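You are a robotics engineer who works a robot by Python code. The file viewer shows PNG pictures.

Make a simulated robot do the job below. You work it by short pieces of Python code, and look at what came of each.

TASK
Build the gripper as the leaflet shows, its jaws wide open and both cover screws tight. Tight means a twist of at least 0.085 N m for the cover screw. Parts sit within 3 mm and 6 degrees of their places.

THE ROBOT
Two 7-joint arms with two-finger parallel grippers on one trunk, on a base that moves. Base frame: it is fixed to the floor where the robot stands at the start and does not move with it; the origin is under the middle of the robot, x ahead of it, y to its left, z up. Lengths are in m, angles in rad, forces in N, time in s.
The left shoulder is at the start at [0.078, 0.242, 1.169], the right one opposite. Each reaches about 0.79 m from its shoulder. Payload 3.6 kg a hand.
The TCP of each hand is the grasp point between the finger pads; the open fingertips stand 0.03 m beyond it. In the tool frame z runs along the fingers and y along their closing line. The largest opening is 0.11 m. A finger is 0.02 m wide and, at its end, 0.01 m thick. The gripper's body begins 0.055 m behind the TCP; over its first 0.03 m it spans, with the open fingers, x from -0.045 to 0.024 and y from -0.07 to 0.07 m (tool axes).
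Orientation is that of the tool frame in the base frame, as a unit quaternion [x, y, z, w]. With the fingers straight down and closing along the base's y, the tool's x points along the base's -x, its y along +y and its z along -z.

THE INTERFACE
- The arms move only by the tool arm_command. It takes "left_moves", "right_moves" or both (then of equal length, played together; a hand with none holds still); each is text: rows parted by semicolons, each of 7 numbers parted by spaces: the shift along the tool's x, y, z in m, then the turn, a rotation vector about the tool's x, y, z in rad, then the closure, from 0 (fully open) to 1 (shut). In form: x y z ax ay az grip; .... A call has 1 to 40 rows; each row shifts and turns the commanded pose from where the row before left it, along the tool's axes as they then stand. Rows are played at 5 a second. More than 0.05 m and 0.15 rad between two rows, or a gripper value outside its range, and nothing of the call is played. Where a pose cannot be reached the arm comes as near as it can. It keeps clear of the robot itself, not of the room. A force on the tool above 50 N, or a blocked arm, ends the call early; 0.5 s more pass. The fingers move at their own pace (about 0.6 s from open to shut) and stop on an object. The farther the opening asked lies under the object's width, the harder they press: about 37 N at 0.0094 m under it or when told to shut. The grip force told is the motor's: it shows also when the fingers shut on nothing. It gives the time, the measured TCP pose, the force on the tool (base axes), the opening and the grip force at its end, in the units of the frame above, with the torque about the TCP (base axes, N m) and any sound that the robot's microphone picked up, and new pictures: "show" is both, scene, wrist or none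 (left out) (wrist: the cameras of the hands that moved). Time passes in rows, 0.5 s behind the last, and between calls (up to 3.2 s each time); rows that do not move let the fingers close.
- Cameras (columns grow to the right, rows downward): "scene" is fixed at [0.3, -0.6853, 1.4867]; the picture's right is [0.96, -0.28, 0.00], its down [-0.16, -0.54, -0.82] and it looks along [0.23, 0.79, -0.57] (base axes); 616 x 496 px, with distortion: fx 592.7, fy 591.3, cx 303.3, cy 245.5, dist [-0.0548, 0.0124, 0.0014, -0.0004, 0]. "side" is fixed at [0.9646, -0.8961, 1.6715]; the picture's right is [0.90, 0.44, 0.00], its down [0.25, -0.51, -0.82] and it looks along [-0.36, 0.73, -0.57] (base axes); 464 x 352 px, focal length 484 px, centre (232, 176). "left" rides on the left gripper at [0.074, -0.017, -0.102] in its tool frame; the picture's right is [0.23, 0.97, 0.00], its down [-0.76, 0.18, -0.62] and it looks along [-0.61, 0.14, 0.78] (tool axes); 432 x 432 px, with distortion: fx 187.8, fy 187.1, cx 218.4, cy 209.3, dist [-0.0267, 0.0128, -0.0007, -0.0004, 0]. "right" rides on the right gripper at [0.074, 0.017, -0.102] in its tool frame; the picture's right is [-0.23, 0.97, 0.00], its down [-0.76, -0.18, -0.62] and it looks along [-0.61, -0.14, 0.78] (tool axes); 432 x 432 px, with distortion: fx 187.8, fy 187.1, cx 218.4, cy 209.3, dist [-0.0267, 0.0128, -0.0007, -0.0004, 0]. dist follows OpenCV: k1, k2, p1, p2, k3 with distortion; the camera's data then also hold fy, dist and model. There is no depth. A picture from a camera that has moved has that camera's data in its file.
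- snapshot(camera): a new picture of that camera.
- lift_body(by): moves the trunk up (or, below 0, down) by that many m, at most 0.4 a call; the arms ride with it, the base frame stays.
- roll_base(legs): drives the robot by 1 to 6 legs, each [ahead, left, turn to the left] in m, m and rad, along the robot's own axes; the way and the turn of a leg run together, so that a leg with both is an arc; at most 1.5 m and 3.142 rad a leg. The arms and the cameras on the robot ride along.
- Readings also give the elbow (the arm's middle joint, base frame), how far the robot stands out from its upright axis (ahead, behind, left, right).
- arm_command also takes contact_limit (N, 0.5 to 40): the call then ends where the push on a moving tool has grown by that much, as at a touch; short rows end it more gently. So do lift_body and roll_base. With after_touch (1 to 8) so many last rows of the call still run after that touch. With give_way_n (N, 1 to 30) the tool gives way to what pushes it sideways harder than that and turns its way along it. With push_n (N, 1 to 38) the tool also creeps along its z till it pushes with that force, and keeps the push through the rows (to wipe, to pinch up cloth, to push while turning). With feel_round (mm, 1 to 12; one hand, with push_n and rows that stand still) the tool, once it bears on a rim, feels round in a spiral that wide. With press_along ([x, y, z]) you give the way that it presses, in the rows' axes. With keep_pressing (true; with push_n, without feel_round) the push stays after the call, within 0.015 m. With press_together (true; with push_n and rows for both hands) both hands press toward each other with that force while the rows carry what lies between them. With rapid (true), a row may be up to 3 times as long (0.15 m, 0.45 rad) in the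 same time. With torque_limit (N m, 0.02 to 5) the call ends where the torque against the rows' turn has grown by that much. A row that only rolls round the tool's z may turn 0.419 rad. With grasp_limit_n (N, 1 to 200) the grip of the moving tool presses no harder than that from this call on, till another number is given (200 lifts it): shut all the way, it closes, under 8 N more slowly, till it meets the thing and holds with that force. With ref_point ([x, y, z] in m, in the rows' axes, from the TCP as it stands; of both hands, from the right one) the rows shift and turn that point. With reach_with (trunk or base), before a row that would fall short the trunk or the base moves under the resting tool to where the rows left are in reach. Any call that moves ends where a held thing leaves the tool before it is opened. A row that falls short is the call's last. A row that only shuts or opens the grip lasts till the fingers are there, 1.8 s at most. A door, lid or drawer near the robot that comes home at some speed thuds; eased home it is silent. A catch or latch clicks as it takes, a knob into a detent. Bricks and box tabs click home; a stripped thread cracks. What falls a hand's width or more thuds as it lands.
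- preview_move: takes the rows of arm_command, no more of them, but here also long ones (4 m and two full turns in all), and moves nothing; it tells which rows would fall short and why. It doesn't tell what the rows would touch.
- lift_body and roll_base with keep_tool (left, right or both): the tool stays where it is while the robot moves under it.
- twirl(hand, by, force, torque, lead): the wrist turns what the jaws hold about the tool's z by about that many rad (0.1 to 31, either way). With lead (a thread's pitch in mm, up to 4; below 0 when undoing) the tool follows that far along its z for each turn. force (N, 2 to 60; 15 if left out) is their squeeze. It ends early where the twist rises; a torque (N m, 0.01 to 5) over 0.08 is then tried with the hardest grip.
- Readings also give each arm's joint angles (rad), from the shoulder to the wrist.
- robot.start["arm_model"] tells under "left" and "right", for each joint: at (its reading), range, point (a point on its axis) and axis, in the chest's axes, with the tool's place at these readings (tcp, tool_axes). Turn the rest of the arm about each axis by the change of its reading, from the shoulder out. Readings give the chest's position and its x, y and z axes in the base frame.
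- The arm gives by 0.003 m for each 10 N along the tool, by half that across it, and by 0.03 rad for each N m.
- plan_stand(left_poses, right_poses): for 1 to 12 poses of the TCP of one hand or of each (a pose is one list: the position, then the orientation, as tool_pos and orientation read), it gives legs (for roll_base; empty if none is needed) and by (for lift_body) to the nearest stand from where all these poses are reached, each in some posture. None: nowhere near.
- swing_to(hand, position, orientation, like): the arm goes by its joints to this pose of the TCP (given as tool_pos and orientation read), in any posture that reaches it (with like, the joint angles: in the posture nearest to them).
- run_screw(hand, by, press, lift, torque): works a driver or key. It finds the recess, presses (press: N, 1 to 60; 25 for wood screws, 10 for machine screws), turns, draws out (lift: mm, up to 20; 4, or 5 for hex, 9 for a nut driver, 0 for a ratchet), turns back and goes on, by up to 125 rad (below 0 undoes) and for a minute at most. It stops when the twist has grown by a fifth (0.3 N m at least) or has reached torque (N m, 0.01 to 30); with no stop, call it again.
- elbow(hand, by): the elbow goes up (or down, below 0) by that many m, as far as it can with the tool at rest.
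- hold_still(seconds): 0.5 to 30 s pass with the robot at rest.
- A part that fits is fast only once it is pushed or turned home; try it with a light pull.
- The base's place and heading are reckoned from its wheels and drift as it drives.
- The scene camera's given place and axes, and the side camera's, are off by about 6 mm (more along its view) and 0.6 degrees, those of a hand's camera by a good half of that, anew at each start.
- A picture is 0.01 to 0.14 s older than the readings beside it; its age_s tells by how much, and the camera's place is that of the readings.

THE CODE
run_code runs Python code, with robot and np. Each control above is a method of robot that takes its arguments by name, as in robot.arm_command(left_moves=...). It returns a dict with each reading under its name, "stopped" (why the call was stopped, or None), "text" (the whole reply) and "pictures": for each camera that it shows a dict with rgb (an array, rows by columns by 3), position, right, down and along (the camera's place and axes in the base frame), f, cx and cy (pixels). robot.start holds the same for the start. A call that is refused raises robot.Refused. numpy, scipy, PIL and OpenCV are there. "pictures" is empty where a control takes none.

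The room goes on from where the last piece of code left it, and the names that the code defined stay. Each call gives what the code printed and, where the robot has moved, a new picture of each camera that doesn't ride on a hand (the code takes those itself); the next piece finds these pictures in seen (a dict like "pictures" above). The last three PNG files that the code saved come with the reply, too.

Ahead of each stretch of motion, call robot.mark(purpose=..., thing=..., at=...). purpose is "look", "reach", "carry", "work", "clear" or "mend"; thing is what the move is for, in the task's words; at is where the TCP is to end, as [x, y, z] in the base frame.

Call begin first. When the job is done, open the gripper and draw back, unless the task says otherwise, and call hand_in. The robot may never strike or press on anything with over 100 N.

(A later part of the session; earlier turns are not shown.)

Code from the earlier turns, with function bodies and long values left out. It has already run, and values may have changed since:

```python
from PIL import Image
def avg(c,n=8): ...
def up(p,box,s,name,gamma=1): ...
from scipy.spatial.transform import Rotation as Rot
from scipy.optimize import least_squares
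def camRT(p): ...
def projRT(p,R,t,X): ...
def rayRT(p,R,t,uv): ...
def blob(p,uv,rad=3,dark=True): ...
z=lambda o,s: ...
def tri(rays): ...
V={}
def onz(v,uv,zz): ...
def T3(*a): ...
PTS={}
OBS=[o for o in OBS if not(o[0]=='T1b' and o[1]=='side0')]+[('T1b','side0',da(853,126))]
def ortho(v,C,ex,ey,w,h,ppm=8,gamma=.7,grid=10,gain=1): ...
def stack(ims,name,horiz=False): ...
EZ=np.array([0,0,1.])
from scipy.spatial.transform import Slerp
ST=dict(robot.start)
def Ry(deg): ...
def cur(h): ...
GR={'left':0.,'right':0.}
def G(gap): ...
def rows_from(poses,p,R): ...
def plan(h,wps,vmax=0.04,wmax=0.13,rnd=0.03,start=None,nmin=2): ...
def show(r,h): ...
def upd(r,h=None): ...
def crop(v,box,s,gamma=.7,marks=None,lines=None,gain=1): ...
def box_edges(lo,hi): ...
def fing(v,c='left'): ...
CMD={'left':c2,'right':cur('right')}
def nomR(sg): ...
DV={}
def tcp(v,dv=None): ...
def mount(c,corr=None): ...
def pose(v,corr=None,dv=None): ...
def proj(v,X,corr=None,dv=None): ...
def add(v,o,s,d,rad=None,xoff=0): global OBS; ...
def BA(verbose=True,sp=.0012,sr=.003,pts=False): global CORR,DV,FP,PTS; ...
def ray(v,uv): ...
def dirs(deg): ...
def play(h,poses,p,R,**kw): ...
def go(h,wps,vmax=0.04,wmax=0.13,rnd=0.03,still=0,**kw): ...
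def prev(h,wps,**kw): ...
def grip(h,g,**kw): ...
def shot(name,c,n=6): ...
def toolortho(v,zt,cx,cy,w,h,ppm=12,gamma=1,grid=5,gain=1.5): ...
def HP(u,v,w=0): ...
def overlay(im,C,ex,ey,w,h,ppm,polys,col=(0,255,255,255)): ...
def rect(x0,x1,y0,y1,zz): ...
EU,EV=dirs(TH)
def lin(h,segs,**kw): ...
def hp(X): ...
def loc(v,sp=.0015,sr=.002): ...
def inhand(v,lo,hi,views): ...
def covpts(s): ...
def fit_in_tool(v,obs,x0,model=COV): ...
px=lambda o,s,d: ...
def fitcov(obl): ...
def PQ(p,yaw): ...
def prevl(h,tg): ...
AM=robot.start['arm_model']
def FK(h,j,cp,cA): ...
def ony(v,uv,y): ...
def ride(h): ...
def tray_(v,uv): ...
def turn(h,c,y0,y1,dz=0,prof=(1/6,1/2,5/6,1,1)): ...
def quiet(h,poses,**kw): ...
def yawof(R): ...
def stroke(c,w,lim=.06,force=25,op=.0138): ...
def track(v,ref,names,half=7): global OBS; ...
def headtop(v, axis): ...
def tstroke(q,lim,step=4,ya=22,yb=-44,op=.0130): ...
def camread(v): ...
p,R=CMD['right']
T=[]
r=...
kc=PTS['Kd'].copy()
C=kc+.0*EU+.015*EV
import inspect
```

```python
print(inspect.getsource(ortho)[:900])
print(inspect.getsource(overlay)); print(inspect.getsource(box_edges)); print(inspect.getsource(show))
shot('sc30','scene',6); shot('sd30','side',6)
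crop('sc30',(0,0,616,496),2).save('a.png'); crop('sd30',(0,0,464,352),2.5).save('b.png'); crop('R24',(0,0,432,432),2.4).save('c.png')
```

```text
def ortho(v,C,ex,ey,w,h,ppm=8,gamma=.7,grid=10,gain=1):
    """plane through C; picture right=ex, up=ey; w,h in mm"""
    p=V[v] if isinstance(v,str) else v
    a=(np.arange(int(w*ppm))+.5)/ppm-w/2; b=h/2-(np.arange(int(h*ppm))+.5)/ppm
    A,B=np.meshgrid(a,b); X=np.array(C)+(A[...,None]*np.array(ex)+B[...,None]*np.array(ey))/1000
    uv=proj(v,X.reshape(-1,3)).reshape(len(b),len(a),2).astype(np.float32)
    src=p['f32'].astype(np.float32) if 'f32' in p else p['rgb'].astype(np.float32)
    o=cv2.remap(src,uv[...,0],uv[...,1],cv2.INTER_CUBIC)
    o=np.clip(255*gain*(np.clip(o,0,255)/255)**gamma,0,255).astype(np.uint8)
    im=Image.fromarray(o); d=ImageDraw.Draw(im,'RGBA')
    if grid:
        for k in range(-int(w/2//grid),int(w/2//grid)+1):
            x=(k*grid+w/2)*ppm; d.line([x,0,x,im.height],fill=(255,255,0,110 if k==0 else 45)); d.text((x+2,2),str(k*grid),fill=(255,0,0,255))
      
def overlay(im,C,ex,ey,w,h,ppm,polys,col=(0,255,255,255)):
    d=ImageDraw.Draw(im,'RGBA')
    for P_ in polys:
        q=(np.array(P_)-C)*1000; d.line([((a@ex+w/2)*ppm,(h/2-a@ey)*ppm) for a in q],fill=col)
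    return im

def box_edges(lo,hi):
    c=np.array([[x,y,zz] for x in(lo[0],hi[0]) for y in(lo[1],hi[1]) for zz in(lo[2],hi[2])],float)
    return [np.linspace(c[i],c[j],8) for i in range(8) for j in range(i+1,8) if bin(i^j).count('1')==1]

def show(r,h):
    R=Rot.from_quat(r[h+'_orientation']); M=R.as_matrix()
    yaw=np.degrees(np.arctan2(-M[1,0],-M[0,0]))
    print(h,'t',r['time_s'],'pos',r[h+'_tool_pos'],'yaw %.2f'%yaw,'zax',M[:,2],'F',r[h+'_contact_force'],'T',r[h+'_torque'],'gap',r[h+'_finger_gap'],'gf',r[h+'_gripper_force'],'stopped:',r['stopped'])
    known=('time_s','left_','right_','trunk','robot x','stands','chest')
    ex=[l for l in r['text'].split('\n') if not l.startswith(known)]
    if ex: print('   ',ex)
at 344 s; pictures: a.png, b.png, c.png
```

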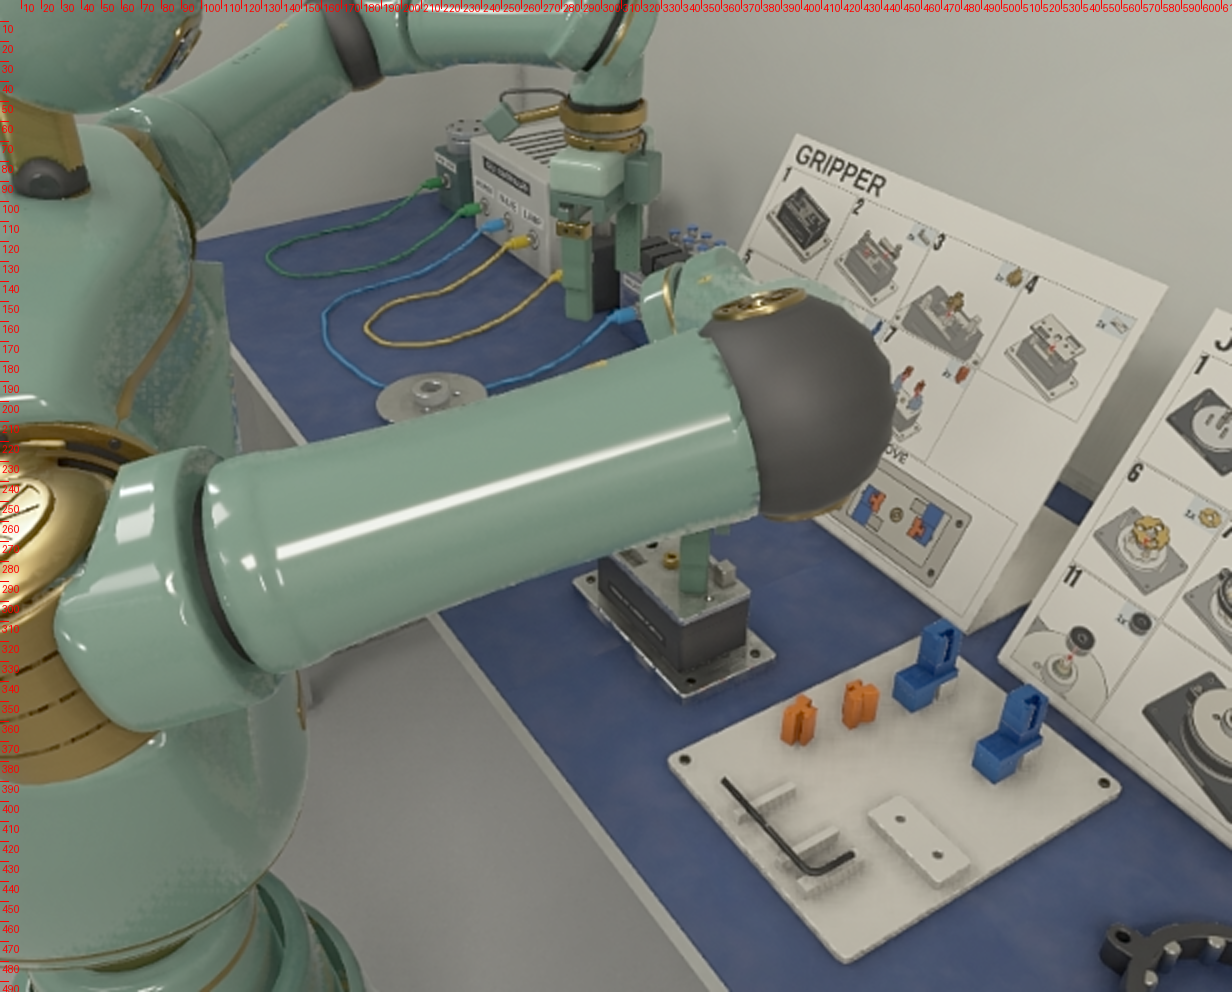

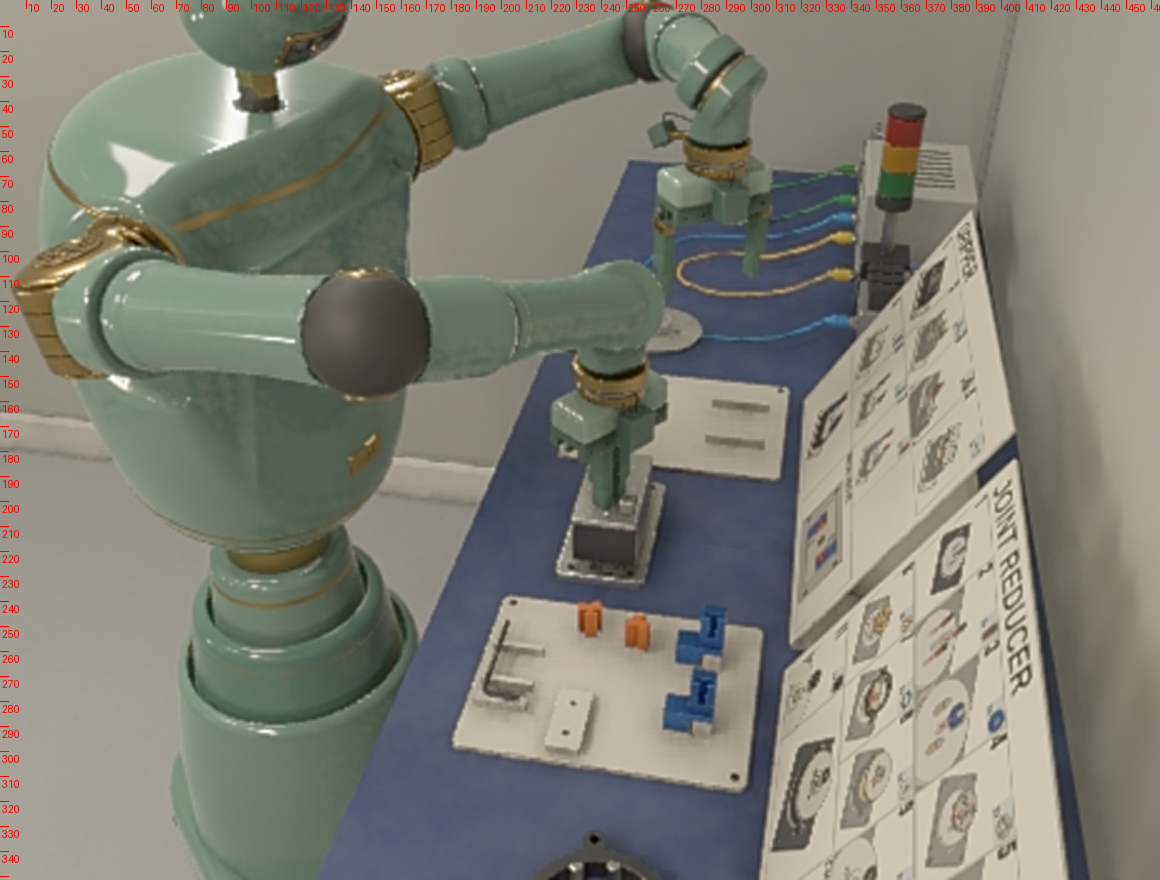

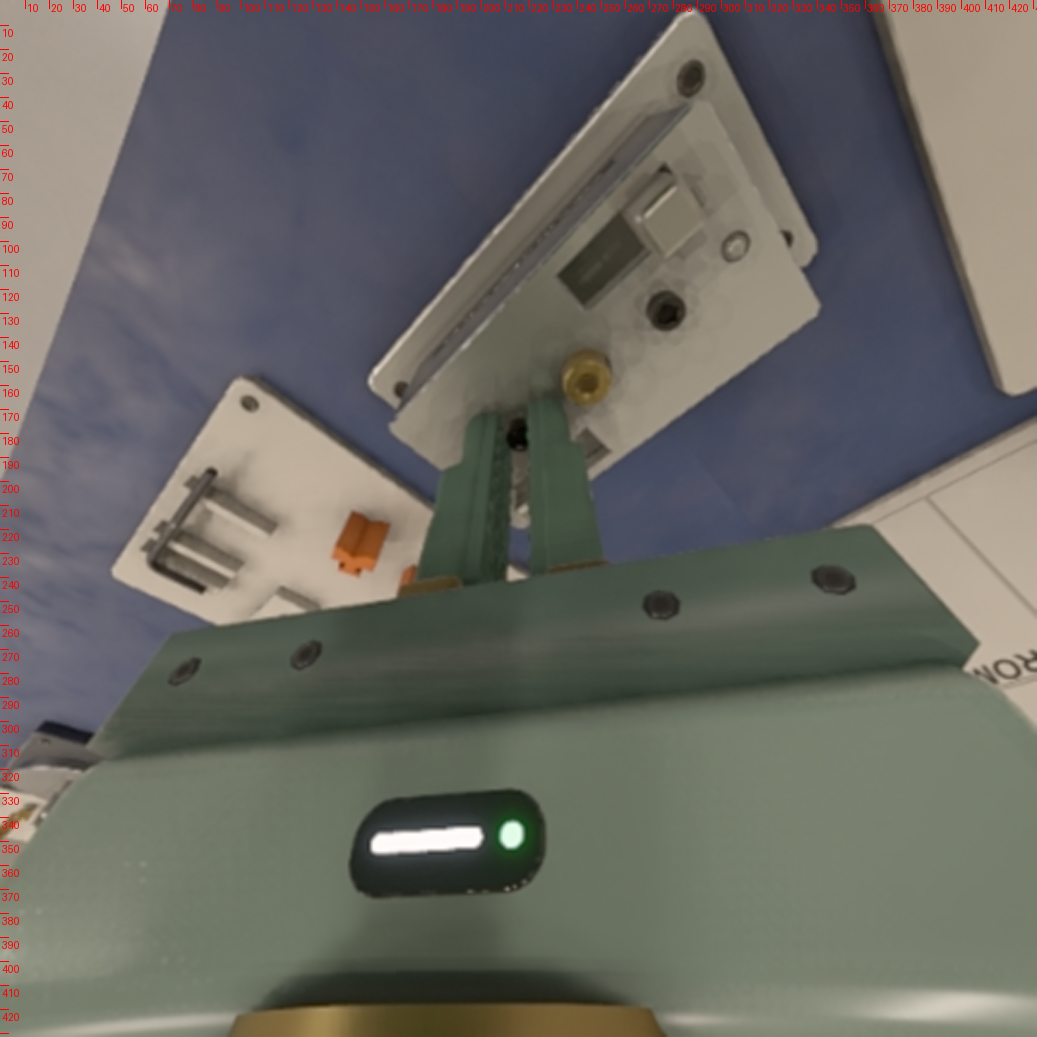

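```python
loc('R24')
print({k:ST[k] for k in ST if k not in('text',) and not k.startswith('left')})
def Rax(x,z):
    z=np.array(z,float); z/=np.linalg.norm(z); x=np.array(x,float); x=x-z*(x@z); x/=np.linalg.norm(x)
    return Rot.from_matrix(np.c_[x,np.cross(z,x),z])
def Rpick(t=30): t=np.radians(t); return Rax(EU,np.sin(t)*EV-np.cos(t)*EZ)
def Rwork(a,t=60):
    """a: heading of the fingers, deg counter-clockwise from +v"""
    a=np.radians(a); t=np.radians(t); h=np.cos(a)*EV-np.sin(a)*EU
    return Rax(np.cross(EZ,h),np.sin(t)*h-np.cos(t)*EZ)
def prevR(h,tg):
    p,R=CMD[h]; poses=[(np.array(a,float),S,GR[h]) for a,S in tg]
    try: print(robot.preview_move(**{h+'_moves':rows_from(poses,p,R)})['text'])
    except Exception as e: print('ERR',e)
KP=HP(221.5,-70.7,-35.5); Rp=Rpick(); zp=Rp.apply([0,0,1])
p0=CMD['right'][0]
pre=[(p0+[0,0,.04],CMD['right'][1]),(HP(120,-40,80),Ry(-140)),(KP-zp*.075,Rp),(KP-zp*.026,Rp)]
prevR('right',pre)
TIPT=np.array([.038,-.0325*.866,.026+.0325*.5])
for a in (0,20,45,70,90):
    S=Rwork(a); 
    print('a',a)
    prevR('right',[(p0+[0,0,.04],CMD['right'][1]),(HP(28,0,12)-S.apply(TIPT),S),(HP(-28,0,12)-S.apply(TIPT),S)])
print(robot.start['arm_model']['right'])
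```

```text
[ 92,  84,  75]],

       ...,

       [[109, 118,  95],
        [111, 119,  96],
        [111, 119,  96],
        ...,
        [120, 126, 104],
        [121, 127, 104],
        [119, 126, 103]],

       [[112, 120,  96],
        [112, 119,  96],
        [112, 119,  96],
        ...,
        [122, 128, 106],
        [122, 129, 106],
        [121, 128, 105]],

       [[112, 120,  97],
        [112, 119,  96],
        [113, 121,  98],
        ...,
        [122, 129, 106],
        [122, 128, 105],
        [123, 129, 106]]], shape=(432, 432, 3), dtype=uint8)}, 'left': {'position': array([0.44  , 0.1984, 1.3062]), 'right': array([-0.2286,  0.9736,  0.0009]), 'down': array([0.7617, 0.1782, 0.6231]), 'along': array([ 0.6064,  0.1431, -0.7822]), 'f': 187.8, 'cx': 218.4, 'cy': 209.3, 'fy': 187.1, 'dist': array([-0.0267,  0.0128, -0.0007, -0.0004,  0.    ]), 'model': 'radial', 'age_s': 0.043, 'rgb': array([[[ 69,  71,  84],
        [ 70,  71,  84],
        [ 71,  72,  86],
        ...,
        [ 51,  56,  79],
        [ 52,  58,  80],
        [ 50,  57,  78]],

       [[ 71,  72,  85],
        [ 71,  71,  85],
        [ 71,  71,  85],
        ...,
        [ 52,  58,  81],
        [ 52,  59,  81],
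        [ 52,  58,  80]],

       [[ 71,  71,  85],
        [ 72,  72,  86],
        [ 72,  71,  86],
        ...,
        [ 51,  57,  80],
        [ 51,  58,  80],
        [ 53,  60,  81]],

       ...,

       [[100, 112,  92],
        [101, 113,  93],
        [ 99, 112,  92],
        ...,
        [ 86,  96,  80],
        [ 88,  97,  80],
        [ 86,  94,  78]],

       [[ 99, 112,  91],
        [ 99, 111,  91],
        [ 99, 111,  92],
        ...,
        [ 85,  96,  79],
        [ 85,  94,  78],
        [ 85,  94,  77]],

       [[ 99, 110,  90],
        [ 99, 110,  90],
        [100, 111,  92],
        ...,
        [ 83,  94,  77],
        [ 82,  93,  76],
        [ 83,  94,  76]]], shape=(432, 432, 3), dtype=uint8)}, 'side': {'position': array([ 0.9646, -0.8961,  1.6715]), 'right': array([0.897 , 0.4421, 0.    ]), 'down': array([ 0.2535, -0.5143, -0.8193]), 'along': array([-0.3622,  0.7349, -0.5734]), 'f': 483.6, 'cx': 232.0, 'cy': 176.0, 'age_s': 0.082, 'rgb': array([[[138, 132, 117],
        [139, 134, 118],
        [137, 132, 116],
        ...,
        [133, 127, 113],
        [133, 128, 113],
        [133, 128, 112]],

       [[138, 132, 117],
        [137, 132, 116],
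        [138, 133, 117],
        ...,
        [134, 128, 114],
        [132, 126, 112],
        [134, 128, 113]],

       [[139, 133, 118],
        [138, 132, 117],
        [138, 132, 116],
        ...,
        [133, 128, 114],
        [132, 126, 112],
        [134, 128, 113]],

       ...,

       [[138, 133, 120],
        [142, 136, 124],
        [141, 135, 122],
        ...,
        [ 90,  84,  72],
        [ 90,  84,  72],
        [ 88,  82,  71]],

       [[138, 132, 119],
        [141, 135, 123],
        [141, 135, 123],
        ...,
        [ 90,  84,  71],
        [ 89,  84,  71],
        [ 87,  82,  70]],

       [[138, 133, 119],
        [143, 138, 125],
        [143, 137, 125],
        ...,
        [ 89,  84,  70],
        [ 88,  83,  70],
        [ 88,  82,  71]]], shape=(352, 464, 3), dtype=uint8)}}, 'arm_model': {'left': {'at': [2.33455, 0.62273, -1.76034, 1.42803, 2.85065, -2.26963, 1.63502], 'range': [[-1.15192, 2.96706], [-0.40143, 2.56563], [-2.56563, 2.56563], [0.03491, 2.51327], [-2.86234, 2.86234], [-2.86234, 2.86234], [-3.00197, 3.00197]], 'point': [[0.0193, 0.1737, 0.0002], [0.0193, 0.2417, 0.0002], [0.0742, 0.2963, 0.0528], [0.2181, 0.4004, 0.1832], [0.2901, 0.3554, 0.2294], [0.4118, 0.217, 0.2956], [0.4208, 0.217, 0.2413]], 'axis': [[0.0, -1.0, 0.0], [-0.692, 0.0, 0.7219], [-0.5864, -0.5833, -0.5621], [0.6003, 0.153, -0.785], [-0.6217, 0.7067, -0.3377], [-0.9339, 0.055, 0.3533], [-0.1623, 0.0002, 0.9867]], 'slides': [False, False, False, False, False, False, False], 'tcp': [0.4427, 0.217, 0.1081], 'tool_axes': [[-0.9868, -0.0008, -0.1623], [-0.0008, 1.0, -0.0003], [0.1623, -0.0002, -0.9867]]}, 'right': {'at': [2.36422, 0.73793, -1.6455, 2.03488, -1.69227, 2.0642, -2.52881], 'range': [[-1.15192, 2.96706], [-0.40143, 2.56563], [-2.56563, 2.56563],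 [0.03491, 2.51327], [-2.86234, 2.86234], [-2.86234, 2.86234], [-3.00197, 3.00197]], 'point': [[0.0193, -0.1737, 0.0002], [0.0193, -0.2417, 0.0002], [0.0679, -0.3047, 0.0496], [0.1964, -0.4301, 0.1772], [0.2385, -0.3495, 0.2099], [0.2847, -0.1613, 0.2383], [0.2936, -0.1613, 0.184]], 'axis': [[0.0, -1.0, 0.0], [0.7131, 0.0, -0.701], [0.5187, -0.6728, 0.5276], [-0.676, 0.0552, 0.7349], [0.236, 0.9609, 0.145], [-0.4111, 0.7081, -0.574], [0.1614, 0.0, -0.9869]], 'slides': [False, False, False, False, False, False, False], 'tcp': [0.3154, -0.1613, 0.0508], 'tool_axes': [[-0.9869, -0.0004, -0.1614], [-0.0004, 1.0, -0.0001], [0.1614, 0.0, -0.9869]]}}, 'right_mean force': [-2.3, -0.23, 0.1], 'stopped in row 16 (left hand)': "the force on the tool changed by as much as was asked; the commanded pose now lies on the row's line, as far along as the tool got", 'stopped in row 7 (left hand)': "the force on the tool changed by as much as was asked; the commanded pose now lies on the row's line, as far along as the tool got", 'stopped in row 8 (left hand)': "the force on the tool changed by as much as was asked; the commanded pose now lies on the row's line, as far along as the tool got", 'stopped in row 22 (left hand)': "the force on the tool changed by as much as was asked; the commanded pose now lies on the row's line, as far along as the tool got", 'stopped in row 11 (left hand)': "the force on the tool changed by as much as was asked; the commanded pose now lies on the row's line, as far along as the tool got", "right joints allow a turn about the tool's z of": [5.236, -1.222], 'stopped in row 16 (right hand)': "the force on the tool changed by as much as was asked; the commanded pose now lies on the row's line, as far along as the tool got", 'stopped in row 3 (right hand)': 'the torque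 grew by the amount asked; the commanded pose is now the measured one', 'stopped in row 2 (right hand)': 'the torque grew by the amount asked; the commanded pose is now the measured one', 'stopped in row 15 (right hand)': "the force on the tool changed by as much as was asked; the commanded pose now lies on the row's line, as far along as the tool got"}
right hand would fall short: row 3 (row 3: joint 4 at its end (1 is at the shoulder); short by 0.006 m and 0.087 rad; another posture of the arm reaches the last pose; with reach_with the robot looks for a place from which the rows are in reach)
a 0
right hand would fall short: row 2, 3 (row 2: joint 5 at its end (1 is at the shoulder); short by 0.012 m and 0.349 rad; another posture of the arm reaches the last pose; with reach_with the robot looks for a place from which the rows are in reach)
a 20
right hand would fall short: row 2, 3 (row 2: joint 5 at its end (1 is at the shoulder); short by 0.009 m and 0.244 rad; another posture of the arm reaches the last pose; with reach_with the robot looks for a place from which the rows are in reach)
a 45
every row is in reach
a 70
every row is in reach
a 90
every row is in reach
{'at': [2.36422, 0.73793, -1.6455, 2.03488, -1.69227, 2.0642, -2.52881], 'range': [[-1.15192, 2.96706], [-0.40143, 2.56563], [-2.56563, 2.56563], [0.03491, 2.51327], [-2.86234, 2.86234], [-2.86234, 2.86234], [-3.00197, 3.00197]], 'point': [[0.0193, -0.1737, 0.0002], [0.0193, -0.2417, 0.0002], [0.0679, -0.3047, 0.0496], [0.1964, -0.4301, 0.1772], [0.2385, -0.3495, 0.2099], [0.2847, -0.1613, 0.2383], [0.2936, -0.1613, 0.184]], 'axis': [[0.0, -1.0, 0.0], [0.7131, 0.0, -0.701], [0.5187, -0.6728, 0.5276], [-0.676, 0.0552, 0.7349], [0.236, 0.9609, 0.145], [-0.4111, 0.7081, -0.574], [0.1614, 0.0, -0.9869]], 'slides':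 [False, False, False, False, False, False, False], 'tcp': [0.3154, -0.1613, 0.0508], 'tool_axes': [[-0.9869, -0.0004, -0.1614], [-0.0004, 1.0, -0.0001], [0.1614, 0.0, -0.9869]]}
at 344 s; pictures: scene, side
```

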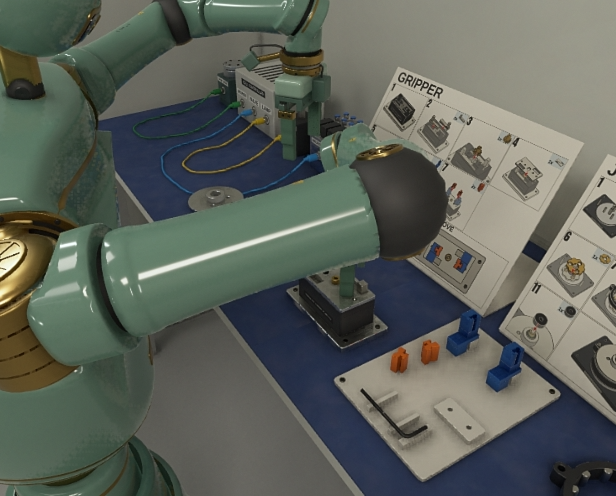

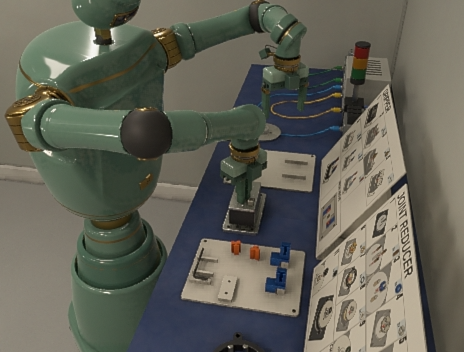

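```python
print(ST['right_joint angles'],ST['right_elbow'] if 'right_elbow' in ST else '',[k for k in ST if 'chest' in k or 'trunk' in k])
print((DV['R24']*1000).round(1), hp(tcp('R24')[0]))
for off in [-zp*.06,-zp*.05,-zp*.04,-zp*.026+EZ*.04,-zp*.026+EZ*.025]:
    prevR('right',[(p0+[0,0,.04],CMD['right'][1]),(HP(120,-40,80),Ry(-140)),(KP+off,Rp),(KP-zp*.026,Rp)])
for a in (30,45,60,90,110):
    S=Rwork(a); print('a',a)
    prevR('right',[(p0+[0,0,.04],CMD['right'][1]),(HP(120,-40,80),Ry(-140)),(KP-zp*.026,Rp),(HP(160,-40,90),Ry(-140)),(HP(28,0,40)-S.apply(TIPT),S),(HP(28,0,8)-S.apply(TIPT),S),(HP(-28,0,8)-S.apply(TIPT),S)])
```

```text
[1.97, 0.171, -1.948, 1.669, -1.766, 1.457, -1.759] [0.4932, -0.3019, 1.2357] ['trunk travel left (down, up)', 'chest position', 'chest axes']
[-0.1 -0.1  0.6 -0.5 -0.7  9.9] [28.1347  0.4217 37.7568]
every row is in reach
every row is in reach
every row is in reach
every row is in reach
every row is in reach
a 30
right hand would fall short: row 5, 6, 7 (row 5: joint 5 at its end (1 is at the shoulder); short by 0.02 m and 0.419 rad; another posture of the arm reaches the last pose; with reach_with the robot looks for a place from which the rows are in reach)
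a 45
every row is in reach
a 60
every row is in reach
a 90
right hand would fall short: row 6, 7 (row 6: joint 7 at its end (1 is at the shoulder); short by 0.028 m and 0.017 rad; another posture of the arm reaches the last pose; with reach_with the robot looks for a place from which the rows are in reach)
a 110
right hand would fall short: row 5, 6, 7 (row 5: joint 7 at its end (1 is at the shoulder); short by 0.018 m and 0.367 rad; another posture of the arm reaches the last pose; with reach_with the robot looks for a place from which the rows are in reach)
at 344 s; pictures: scene, side
```

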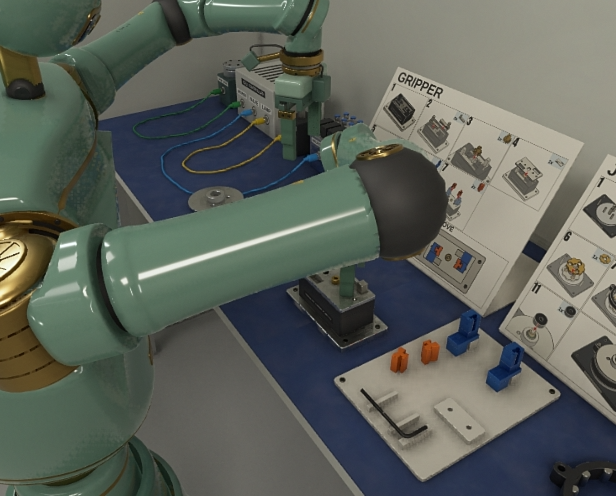

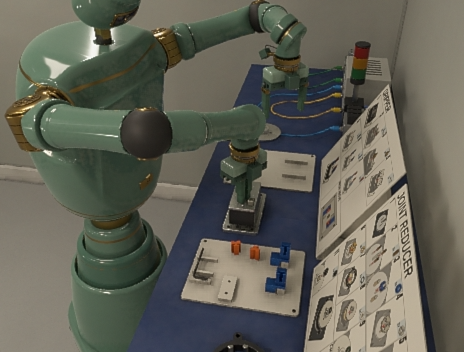

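```python
cp=np.array(ST['chest position']);cA=ST['chest axes']; j0=np.array(ST['right_joint angles'])
RNG=np.array(AM['right']['range'])
def IK(p,R,j,wj=1e-3,jref=None,h='right'):
    jref=j if jref is None else jref
    def f(q):
        P_,M,_=FK(h,q,cp,cA); return np.r_[(P_-p)*10,Rot.from_matrix(M@R.as_matrix().T).as_rotvec()*3,(q-jref)*wj]
    s=least_squares(f,np.clip(j,RNG[:,0]+.031,RNG[:,1]-.031),bounds=(RNG[:,0]+.03,RNG[:,1]-.03),max_nfev=60)
    return s.x,np.linalg.norm(s.fun[:6])
rs=np.random.RandomState(0)
for flip in (0,1):
  for a in (0,30,60,90,120,150):
    S=Rwork(a); p=HP(0,0,8)-S.apply(TIPT)
    if flip: S=S*Rot.from_rotvec([0,0,np.pi])
    sol=[]
    for k in range(14):
        j=j0.copy(); j[4:]=rs.uniform(-2.5,2.5,3); jr=j.copy()
        q,e=IK(p,S,j,1e-3)
        if e<3e-3: sol.append(q)
    print(flip,a); 
    seen_=[]
    for q in sol:
        if not any(np.abs(q-x).max()<.7 for x in seen_): seen_.append(q); print('    ',q.round(2),FK('right',q,cp,cA)[2][3].round(2))
```

```text
0 0
     [ 0.98  0.39 -1.36  2.34  2.35  2.09 -1.08] [ 0.41 -0.37  0.97]
     [ 0.1  -0.2  -0.66  2.34  0.04 -1.63  2.19] [ 0.19 -0.19  0.87]
     [ 0.52  0.2  -0.97  2.34  0.34 -1.95  2.9 ] [ 0.31 -0.31  0.89]
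     [ 1.82  0.26 -2.08  2.34  2.8   1.95 -0.14] [ 0.5  -0.33  1.19]
     [ 2.09  0.07 -2.3   2.34  0.95 -1.78 -1.77] [ 0.49 -0.27  1.26]
0 30
     [ 0.55  0.39 -0.72  2.29  0.83 -1.43  2.25] [ 0.32 -0.37  0.91]
     [ 2.05  0.46 -2.34  2.29  0.21 -0.96 -2.44] [ 0.47 -0.39  1.24]
     [ 2.21  0.28 -2.53  2.29  2.7   1.    0.5 ] [ 0.47 -0.34  1.29]
0 60
     [ 2.12  0.45 -2.46  1.98 -1.36 -0.29 -1.53] [ 0.46 -0.39  1.26]
     [ 1.92  0.61 -2.18  1.98  0.14 -0.02  2.97] [ 0.46 -0.43  1.21]
     [ 1.93  0.61 -2.19  1.98 -0.26 -0.02 -2.9 ] [ 0.46 -0.43  1.21]
     [ 0.82  0.53 -0.8   1.98  1.55 -1.15  1.54] [ 0.38 -0.41  0.96]
     [ 1.93  0.61 -2.19  1.98  2.76  0.02  0.34] [ 0.46 -0.43  1.21]
     [ 1.78  0.68 -2.    1.98  1.45 -0.17  1.65] [ 0.45 -0.45  1.17]
     [ 1.9   0.63 -2.15  1.98 -2.12  0.04 -1.09] [ 0.45 -0.44  1.2 ]
0 90
     [ 1.93  0.39 -2.25  1.52 -2.83 -0.82 -0.08] [ 0.48 -0.37  1.21]
     [ 2.06  0.26 -2.48  1.53  0.25  0.89  2.34] [ 0.48 -0.34  1.25]
     [ 1.36  0.51 -1.37  1.52  2.47 -1.13  0.72] [ 0.46 -0.4   1.07]
0 120
     [ 1.24  0.06 -0.9   0.95  2.64 -2.2   0.84] [ 0.47 -0.27  1.04]
     [ 1.8   0.08 -2.2   0.95 -2.69 -1.66  0.09] [ 0.5  -0.27  1.18]
     [ 1.86  0.03 -2.36  0.95 -0.37  1.66  2.14] [ 0.5  -0.26  1.19]
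0 150
1 0
     [ 0.89  0.37 -1.28  2.34  2.32  2.08  1.98] [ 0.39 -0.36  0.95]
     [ 1.63  0.35 -1.92  2.34  0.89 -2.02  0.96] [ 0.49 -0.35  1.13]
     [ 0.87  0.36 -1.26  2.34  0.57 -2.07  0.22] [ 0.39 -0.36  0.95]
1 30
     [ 0.92  0.64 -1.12  2.29  0.72 -1.22 -0.53] [ 0.38 -0.44  0.99]
     [ 2.22  0.27 -2.54  2.29  2.69  1.   -2.62] [ 0.47 -0.34  1.29]
     [ 1.8   0.62 -2.07  2.29  0.36 -0.97  0.32] [ 0.46 -0.43  1.18]
1 60
     [ 1.94  0.6  -2.21  1.98 -0.83 -0.03  0.82] [ 0.46 -0.43  1.21]
     [ 1.63  0.72 -1.81  1.98 -1.79  0.32  1.43] [ 0.44 -0.46  1.14]
     [ 1.92  0.62 -2.17  1.98  0.62 -0.02 -0.66] [ 0.45 -0.43  1.21]
1 90
     [ 1.65  0.51 -1.81  1.52 -0.76  0.9  -0.1 ] [ 0.47 -0.4   1.14]
     [ 2.09  0.23 -2.54  1.52 -2.34 -0.91  2.76] [ 0.48 -0.33  1.26]
1 120
     [ 1.59  0.16 -1.7   0.95 -1.08  1.75 -0.71] [ 0.5  -0.29  1.12]
     [ 1.35  0.13 -1.17  0.95  2.78 -2.01 -2.47] [ 0.48 -0.29  1.07]
1 150
at 344 s; pictures: none, as the robot has not moved
```

```python
shot('R24b','right',24); DV['R24b']=DV['R24'].copy()
ims=[]
for v in ['R21','R22','R23','R24b']:
    row=[]
    for u in (-28,27.9):
        row.append(ortho(v,HP(u,0.2,12.4),EU,EV,16,16,20,gamma=1,grid=0,gain=3.0))
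    o=Image.new('RGB',(320,640)); o.paste(row[0],(0,0)); o.paste(row[1],(0,320)); ims.append(o)
    print(v,hp(V[v]['cmd'][0]).round(1),yawof(V[v]['cmd'][1]))
stack(ims,'a.png',True)
```

```text
R21 [28.   0.  39.7] -46.0
R22 [28.3  0.3 39.5] -5.7
R23 [28.   0.5 37.4] -43.0
R24b [28.1  0.5 37.2] -22.605112473858203
at 344 s; pictures: a.png
```

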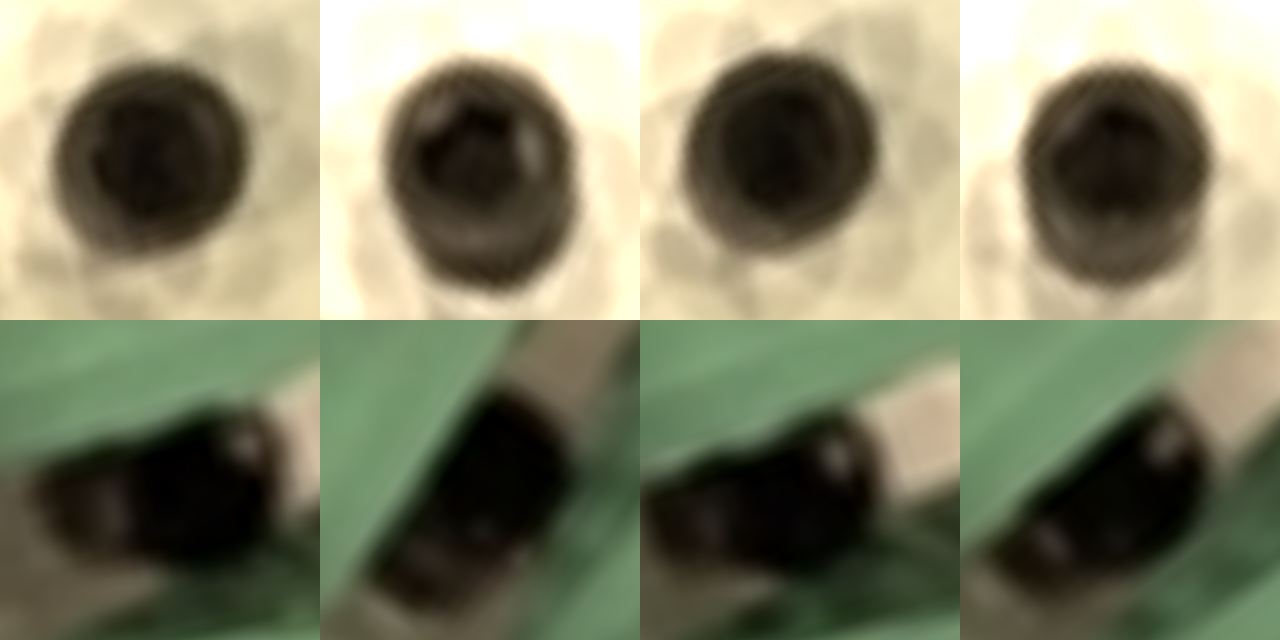

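```python
robot.mark(purpose='clear',thing='cover screw',at=HP(40,-3,64).tolist())
p,R=CMD['right']
r=grip('right',G(.0134))
r=go('right',[(p+[0,0,.019],R,G(.0134)),(HP(40,-3,64),Ry(-30),G(.0134))],vmax=.012,rnd=.006,still=1)
shot('R25','right',24)
track('R25','R24',[n for n,v,_ in OBS if v=='R24']); loc('R25')
stack([ortho('R25',HP(u,0.2,12.4),EU,EV,16,16,30,gamma=1,grid=0,gain=3.0) for u in(-28,27.9)],'a.png',True)
crop('R25',(0,0,432,300),2.6).save('b.png')
```

```text
right t 345.0 pos [0.5637, -0.0349, 0.954] yaw -22.48 zax [-0.0055  0.0031 -1.    ] F [0.0, 0.2, 0.3] T [0.02, -0.01, 0.0] gap 0.0134 gf 0.1 stopped: None
    ["right joints allow a turn about the tool's z of: [5.236, -1.222]"]
   read-cmd [ 1.1 -1.1  1.7]
right t 346.3 pos [0.5629, -0.0462, 0.9806] yaw -29.91 zax [-0.0044 -0.0009 -1.    ] F [-0.3, 0.2, 0.3] T [0.01, -0.03, -0.01] gap 0.0134 gf 0.0 stopped: None
    ["right joints allow a turn about the tool's z of: [5.236, -1.222]"]
   read-cmd [ 0.6 -0.   1.5]
R25 dv [ 0.65 -0.74 -0.   -3.35 -4.48  5.31] res [[-0.1, 0.3], [0.3, -1.4], [-0.5, -0.1], [0.3, 0.8]] tcp(h) [40.88 -2.56 64.  ]
at 346 s; pictures: scene, side, a.png, b.png
```

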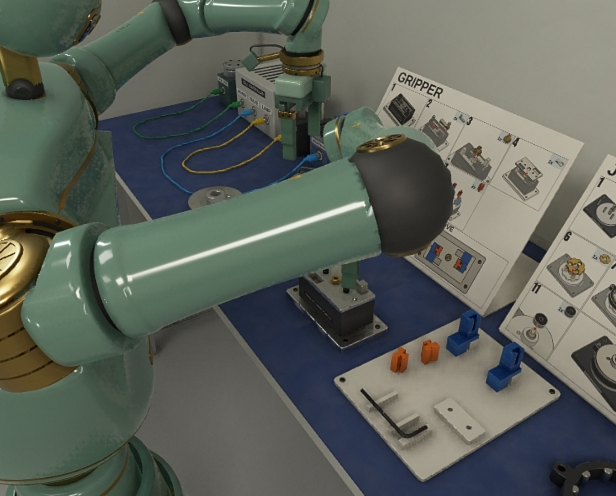

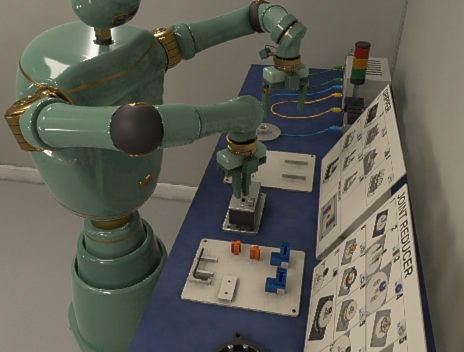

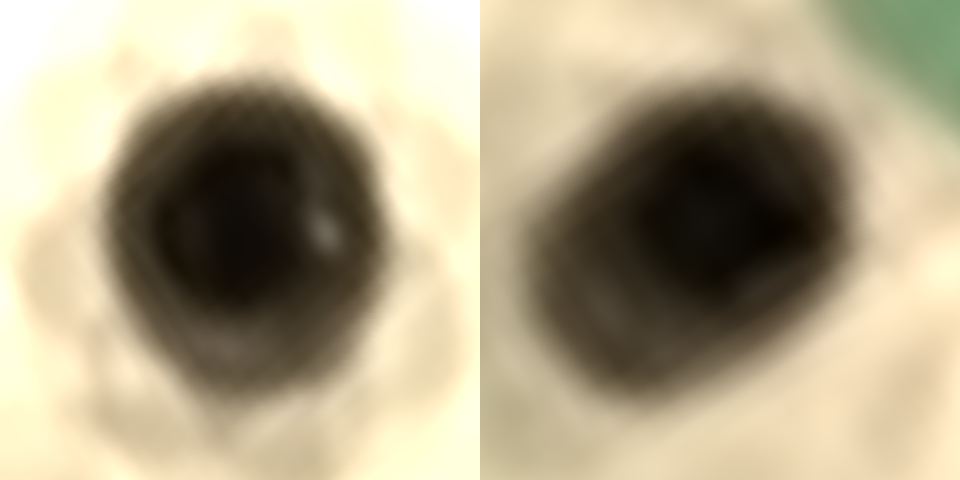

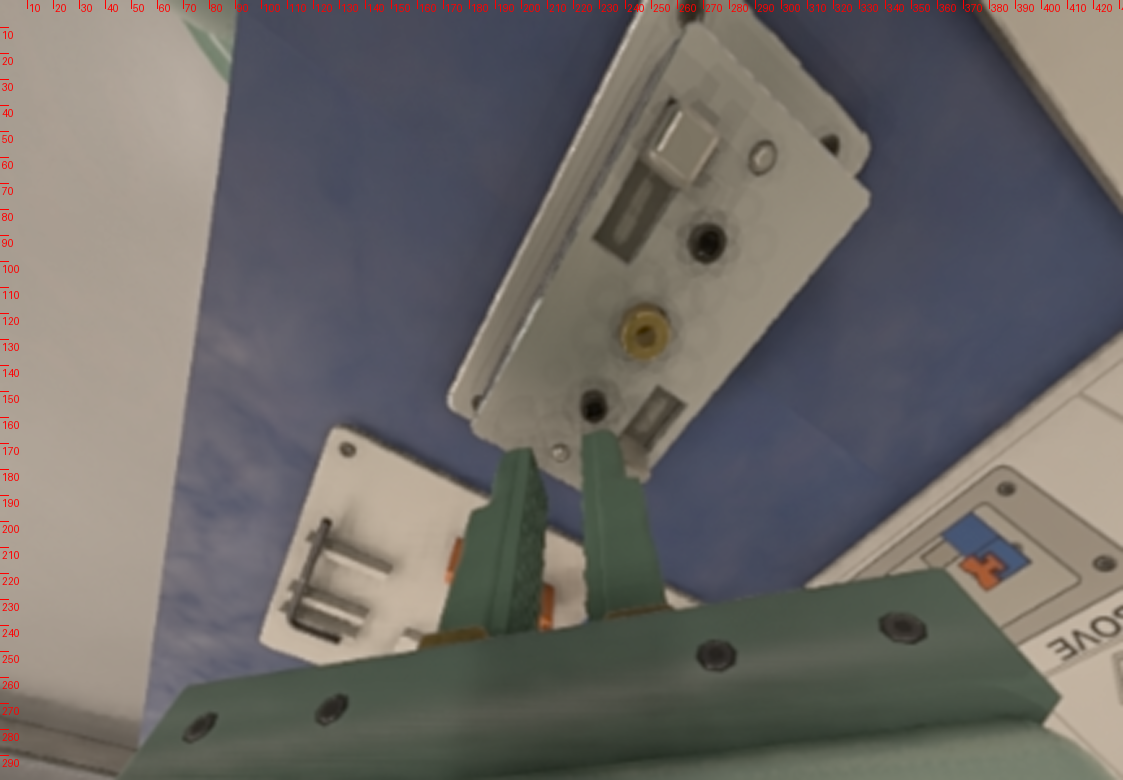

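```python
def hexfit(v,u0,v0,w=12.4):
    A=V[v]['f32'].mean(2).astype(np.float32)
    c=proj(v,HP(u0,v0,w))[0]; xs,ys=np.meshgrid(np.arange(int(c[0])-8,int(c[0])+9),np.arange(int(c[1])-8,int(c[1])+9))
    uv=np.c_[xs.ravel(),ys.ravel()].astype(float); P_=np.array([hp(onz(v,q,HP(0,0,w)[2]))[:2] for q in uv]); I=A[ys.ravel(),xs.ravel()]
    # centre: darkest smooth blob
    cen=np.array([u0,v0],float)
    for it in range(6):
        r=np.linalg.norm(P_-cen,axis=1); m=r<3.5; wt=np.clip(np.percentile(I[m],80)-I[m],0,None); cen=(P_[m]*wt[:,None]).sum(0)/wt.sum()
    r=np.linalg.norm(P_-cen,axis=1); m=r<3.6; out=[]
    for ph in range(0,60,5):
        n=np.radians(ph+np.arange(6)*60); N=np.c_[np.cos(n),np.sin(n)]
        def f(x):
            d=((P_[m]-x[:2])@N.T).max(1)-x[2]; q=P_[m]-x[:2]
            return x[3]+(x[4]+x[6]*q[:,0]+x[7]*q[:,1])/(1+np.exp(-d/x[5]))-I[m]
        s=least_squares(f,[*cen,2.5,5,12,.3,0,0],bounds=([-99,-99,2,-50,0,.1,-9,-9],[99,99,3.2,99,99,1,9,9])); out.append((s.cost,ph,s.x))
    b=min(out,key=lambda t:t[0]); print(v,u0,'flat normal deg',b[1],b[2][:3].round(2),np.round([o[0]/b[0] for o in out],2))
for v in ['R21','R22','R23','R24b','R25']: hexfit(v,-28,.3)
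hexfit('R25',27.9,.1)
```

```text
R21 -28 flat normal deg 35 [-28.23  -0.22   3.2 ] [1.52 1.44 1.45 1.62 1.67 1.3  1.16 1.   1.02 1.19 1.37 1.66]
R22 -28 flat normal deg 15 [-28.5    0.31   2.49] [1.08 1.04 1.01 1.   1.06 1.12 1.18 1.2  1.26 1.21 1.16 1.14]
R23 -28 flat normal deg 40 [-28.97   0.74   2.91] [1.19 1.16 1.19 1.15 1.12 1.06 1.05 1.01 1.   1.   1.05 1.07]
R24b -28 flat normal deg 25 [-28.22   0.1    2.69] [1.24 1.22 1.13 1.07 1.04 1.   1.05 1.08 1.17 1.18 1.24 1.24]
R25 -28 flat normal deg 5 [-28.38   0.26   3.2 ] [1.06 1.   1.02 1.1  1.1  1.17 1.23 1.22 1.2  1.16 1.16 1.1 ]
R25 27.9 flat normal deg 25 [27.46  0.81  3.2 ] [1.33 1.17 1.11 1.08 1.   1.   1.15 1.18 1.24 1.4  1.4  1.37]
at 346 s; pictures: none, as the robot has not moved
```

```python
FL=Rot.from_rotvec([0,0,np.pi])
Rp=Rpick()*FL; print(Rp.as_matrix().T@np.c_[EU,EV,EZ])
wps=[(HP(120,-45,58),Rot.from_rotvec(-EU*0)*Slerp([0,1],Rot.concatenate([CMD['right'][1],Rp]))(.5),G(.011)),(KP-zp*.058+EZ*.004,Rp,G(.011)),(KP-zp*.048,Rp,G(.011))]
prev('right',wps,vmax=.03,wmax=.11,rnd=.03)
for a in (125,110,35):
    S=Rwork(a)*FL; T=TIPT*[-1,-1,1]; S2=Rwork(110)*FL
    prevR('right',[(KP-zp*.026,Rp),(KP-zp*.026+EZ*.04,Rp),(HP(28,0,40)-S2.apply(T),S2),(HP(28,0,8)-S.apply(T),S),(HP(-28,0,8)-S.apply(T),S)])
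```

```text
[[-1.     0.     0.   ]
 [ 0.     0.866  0.5  ]
 [-0.     0.5   -0.866]]
11 every row is in reach
every row is in reach
every row is in reach
every row is in reach
at 346 s; pictures: scene, side
```

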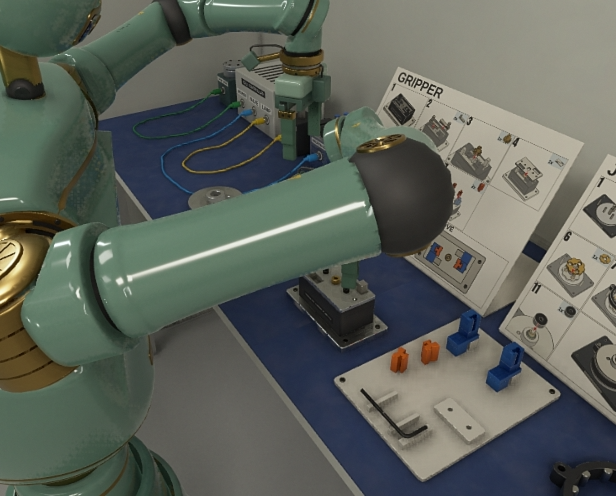

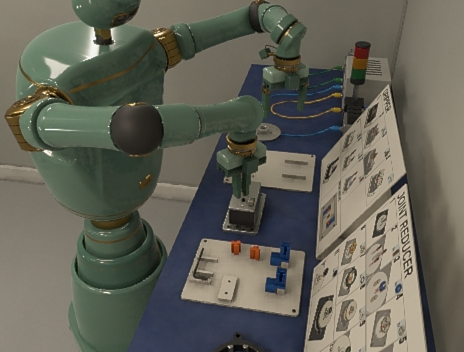

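```python
robot.mark(purpose='reach',thing='hex key',at=(KP-zp*.026).tolist())
poses,p,R=plan('right',wps[:2],.03,.11,.03,start=CMD['right'])
for k in (.054,.051,.049,.048): poses.append((KP-zp*k+EZ*.004*(k-.048)/.01,Rp,G(.011)))
r=play('right',poses,p,R)
print(ST['right_joint angles'],ST['right_elbow'])
shot('R26','right',16); shot('sc31','scene',8); shot('sd31','side',8)
key=[np.array([HP(167,-70.7,-35.5),HP(251,-70.7,-35.5),HP(257,-68,-35.5),HP(259.5,-62,-35.5),HP(259.5,-38,-35.5)])]
crop('R26',(0,0,432,300),2.8,lines=[proj('R26',k) for k in key],marks=[proj('R26',PTS[n])[0] for n in PTS]).save('a.png')
```

```text
right t 349.6 pos [0.5215, -0.247, 0.9239] yaw -74.74 zax [ 0.4762  0.1326 -0.8693] F [0.1, -1.1, 0.3] T [-0.02, 0.01, 0.0] gap 0.0118 gf 0.0 stopped: None
    ["right joints allow a turn about the tool's z of: [4.014, -2.793]"]
   read-cmd [ 0.8 -1.8  2.7]
[1.895, 1.079, -2.122, 2.459, -2.731, 1.276, -0.579] [0.354, -0.5336, 1.1835]
at 350 s; pictures: scene, side, a.png
```

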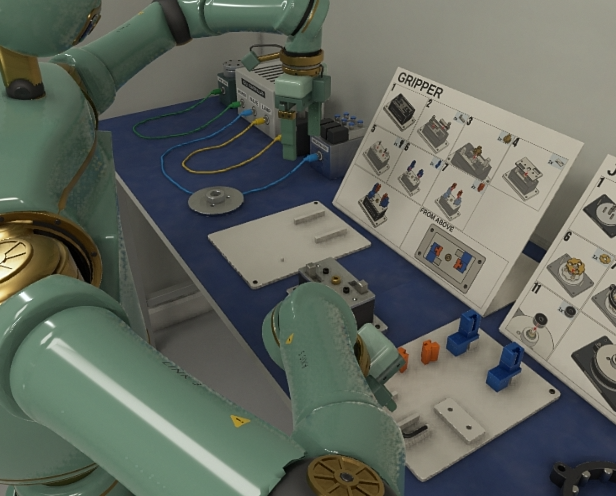

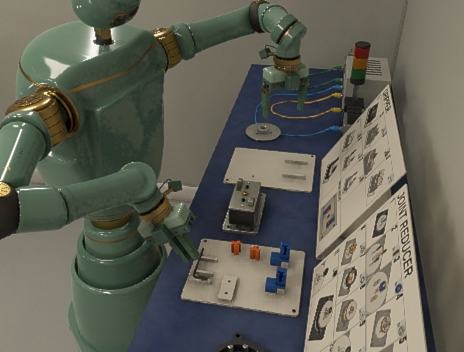

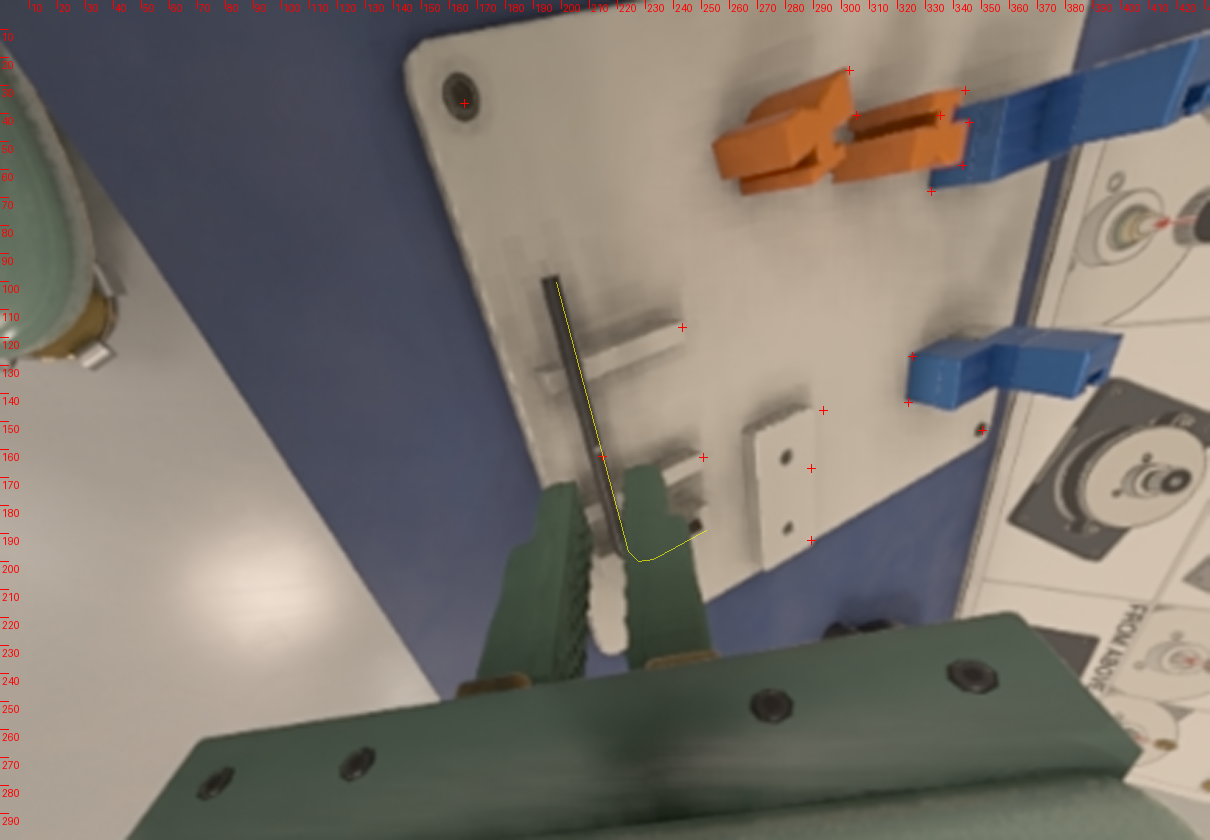

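```python
crop('R26',(140,10,270,210),6,gamma=.8,gain=1.1).save('a.png'); crop('R26',(250,10,432,180),6,gamma=.8,gain=1.1).save('b.png')
for n in ['T2a','T2b','Rl1','Rl2','Kd','J1a','J1b','J2a','J2b','P1a','P1b','P2a','P2b','P2c','Bk']: print(n,[v for m,v,_ in OBS if m==n])
for v in V:
    if v.startswith('R'): print(v,hp(V[v]['cmd'][0]).round(0),round(yawof(V[v]['cmd'][1])),v in DV,end=' | ')
```

```text
T2a ['scene0', 'side0', 'right0', 'left0', 'L5', 'L11', 'L12', 'R1', 'R2', 'R9', 'R10', 'R11', 'R21']
T2b ['scene0', 'side0', 'R1', 'R2']
Rl1 ['R2', 'R3', 'R16']
Rl2 ['R2', 'R3', 'R16']
Kd ['R2', 'R3', 'sc23']
J1a ['R2', 'R3', 'sc23', 'R16']
J1b ['R2', 'R3', 'sc23', 'R16']
J2a ['R2', 'R3', 'sc23', 'R16']
J2b ['sc23', 'R3', 'R16']
P1a ['R2', 'R3']
P1b ['R2', 'R3']
P2a ['R2', 'R3', 'R16']
P2b ['R2', 'R3', 'R16']
P2c ['R2', 'R3']
Bk ['R2', 'R3']
R1 [ 161. -111.  256.] 0 True | R2 [232. -15. 105.] -20 True | R3 [253.  10.  20.] -30 True | R4 [253.   9.  -5.] -30 True | R5 [253.   9.  -5.] -30 False | R6 [253.   9.  20.] -30 False | R7 [-28.  -0.  54.] 20 True | R8 [-28.   0.  41.] 20 True | R9 [-28.   0.  41.] -46 True | R10 [-28.   0.  40.] -46 True | R11 [-27.   0.  38.] -46 True | R12 [-28.   0.  37.] 1 True | R13 [-28.   0.  37.] -40 False | R14 [-28.   1.  37.] -42 False | R15 [-28.   1.  37.] -6 True | R16 [287.   9.   7.] -20 True | R17 [287.   8.  -5.] -20 False | R18 [287.   8.  15.] -20 False | R19 [28.  0. 55.] 20 True | R20 [28.  0. 42.] 20 True | R21 [28.  0. 40.] -46 True | R22 [28.  0. 39.] -6 True | R23 [28.  1. 37.] -43 False | R24 [28.  1. 37.] -17 True | R24b [28.  1. 37.] -23 True | R25 [40. -3. 64.] -30 True | R26 [222. -95.   6.] -75 False |
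at 350 s; pictures: a.png, b.png
```

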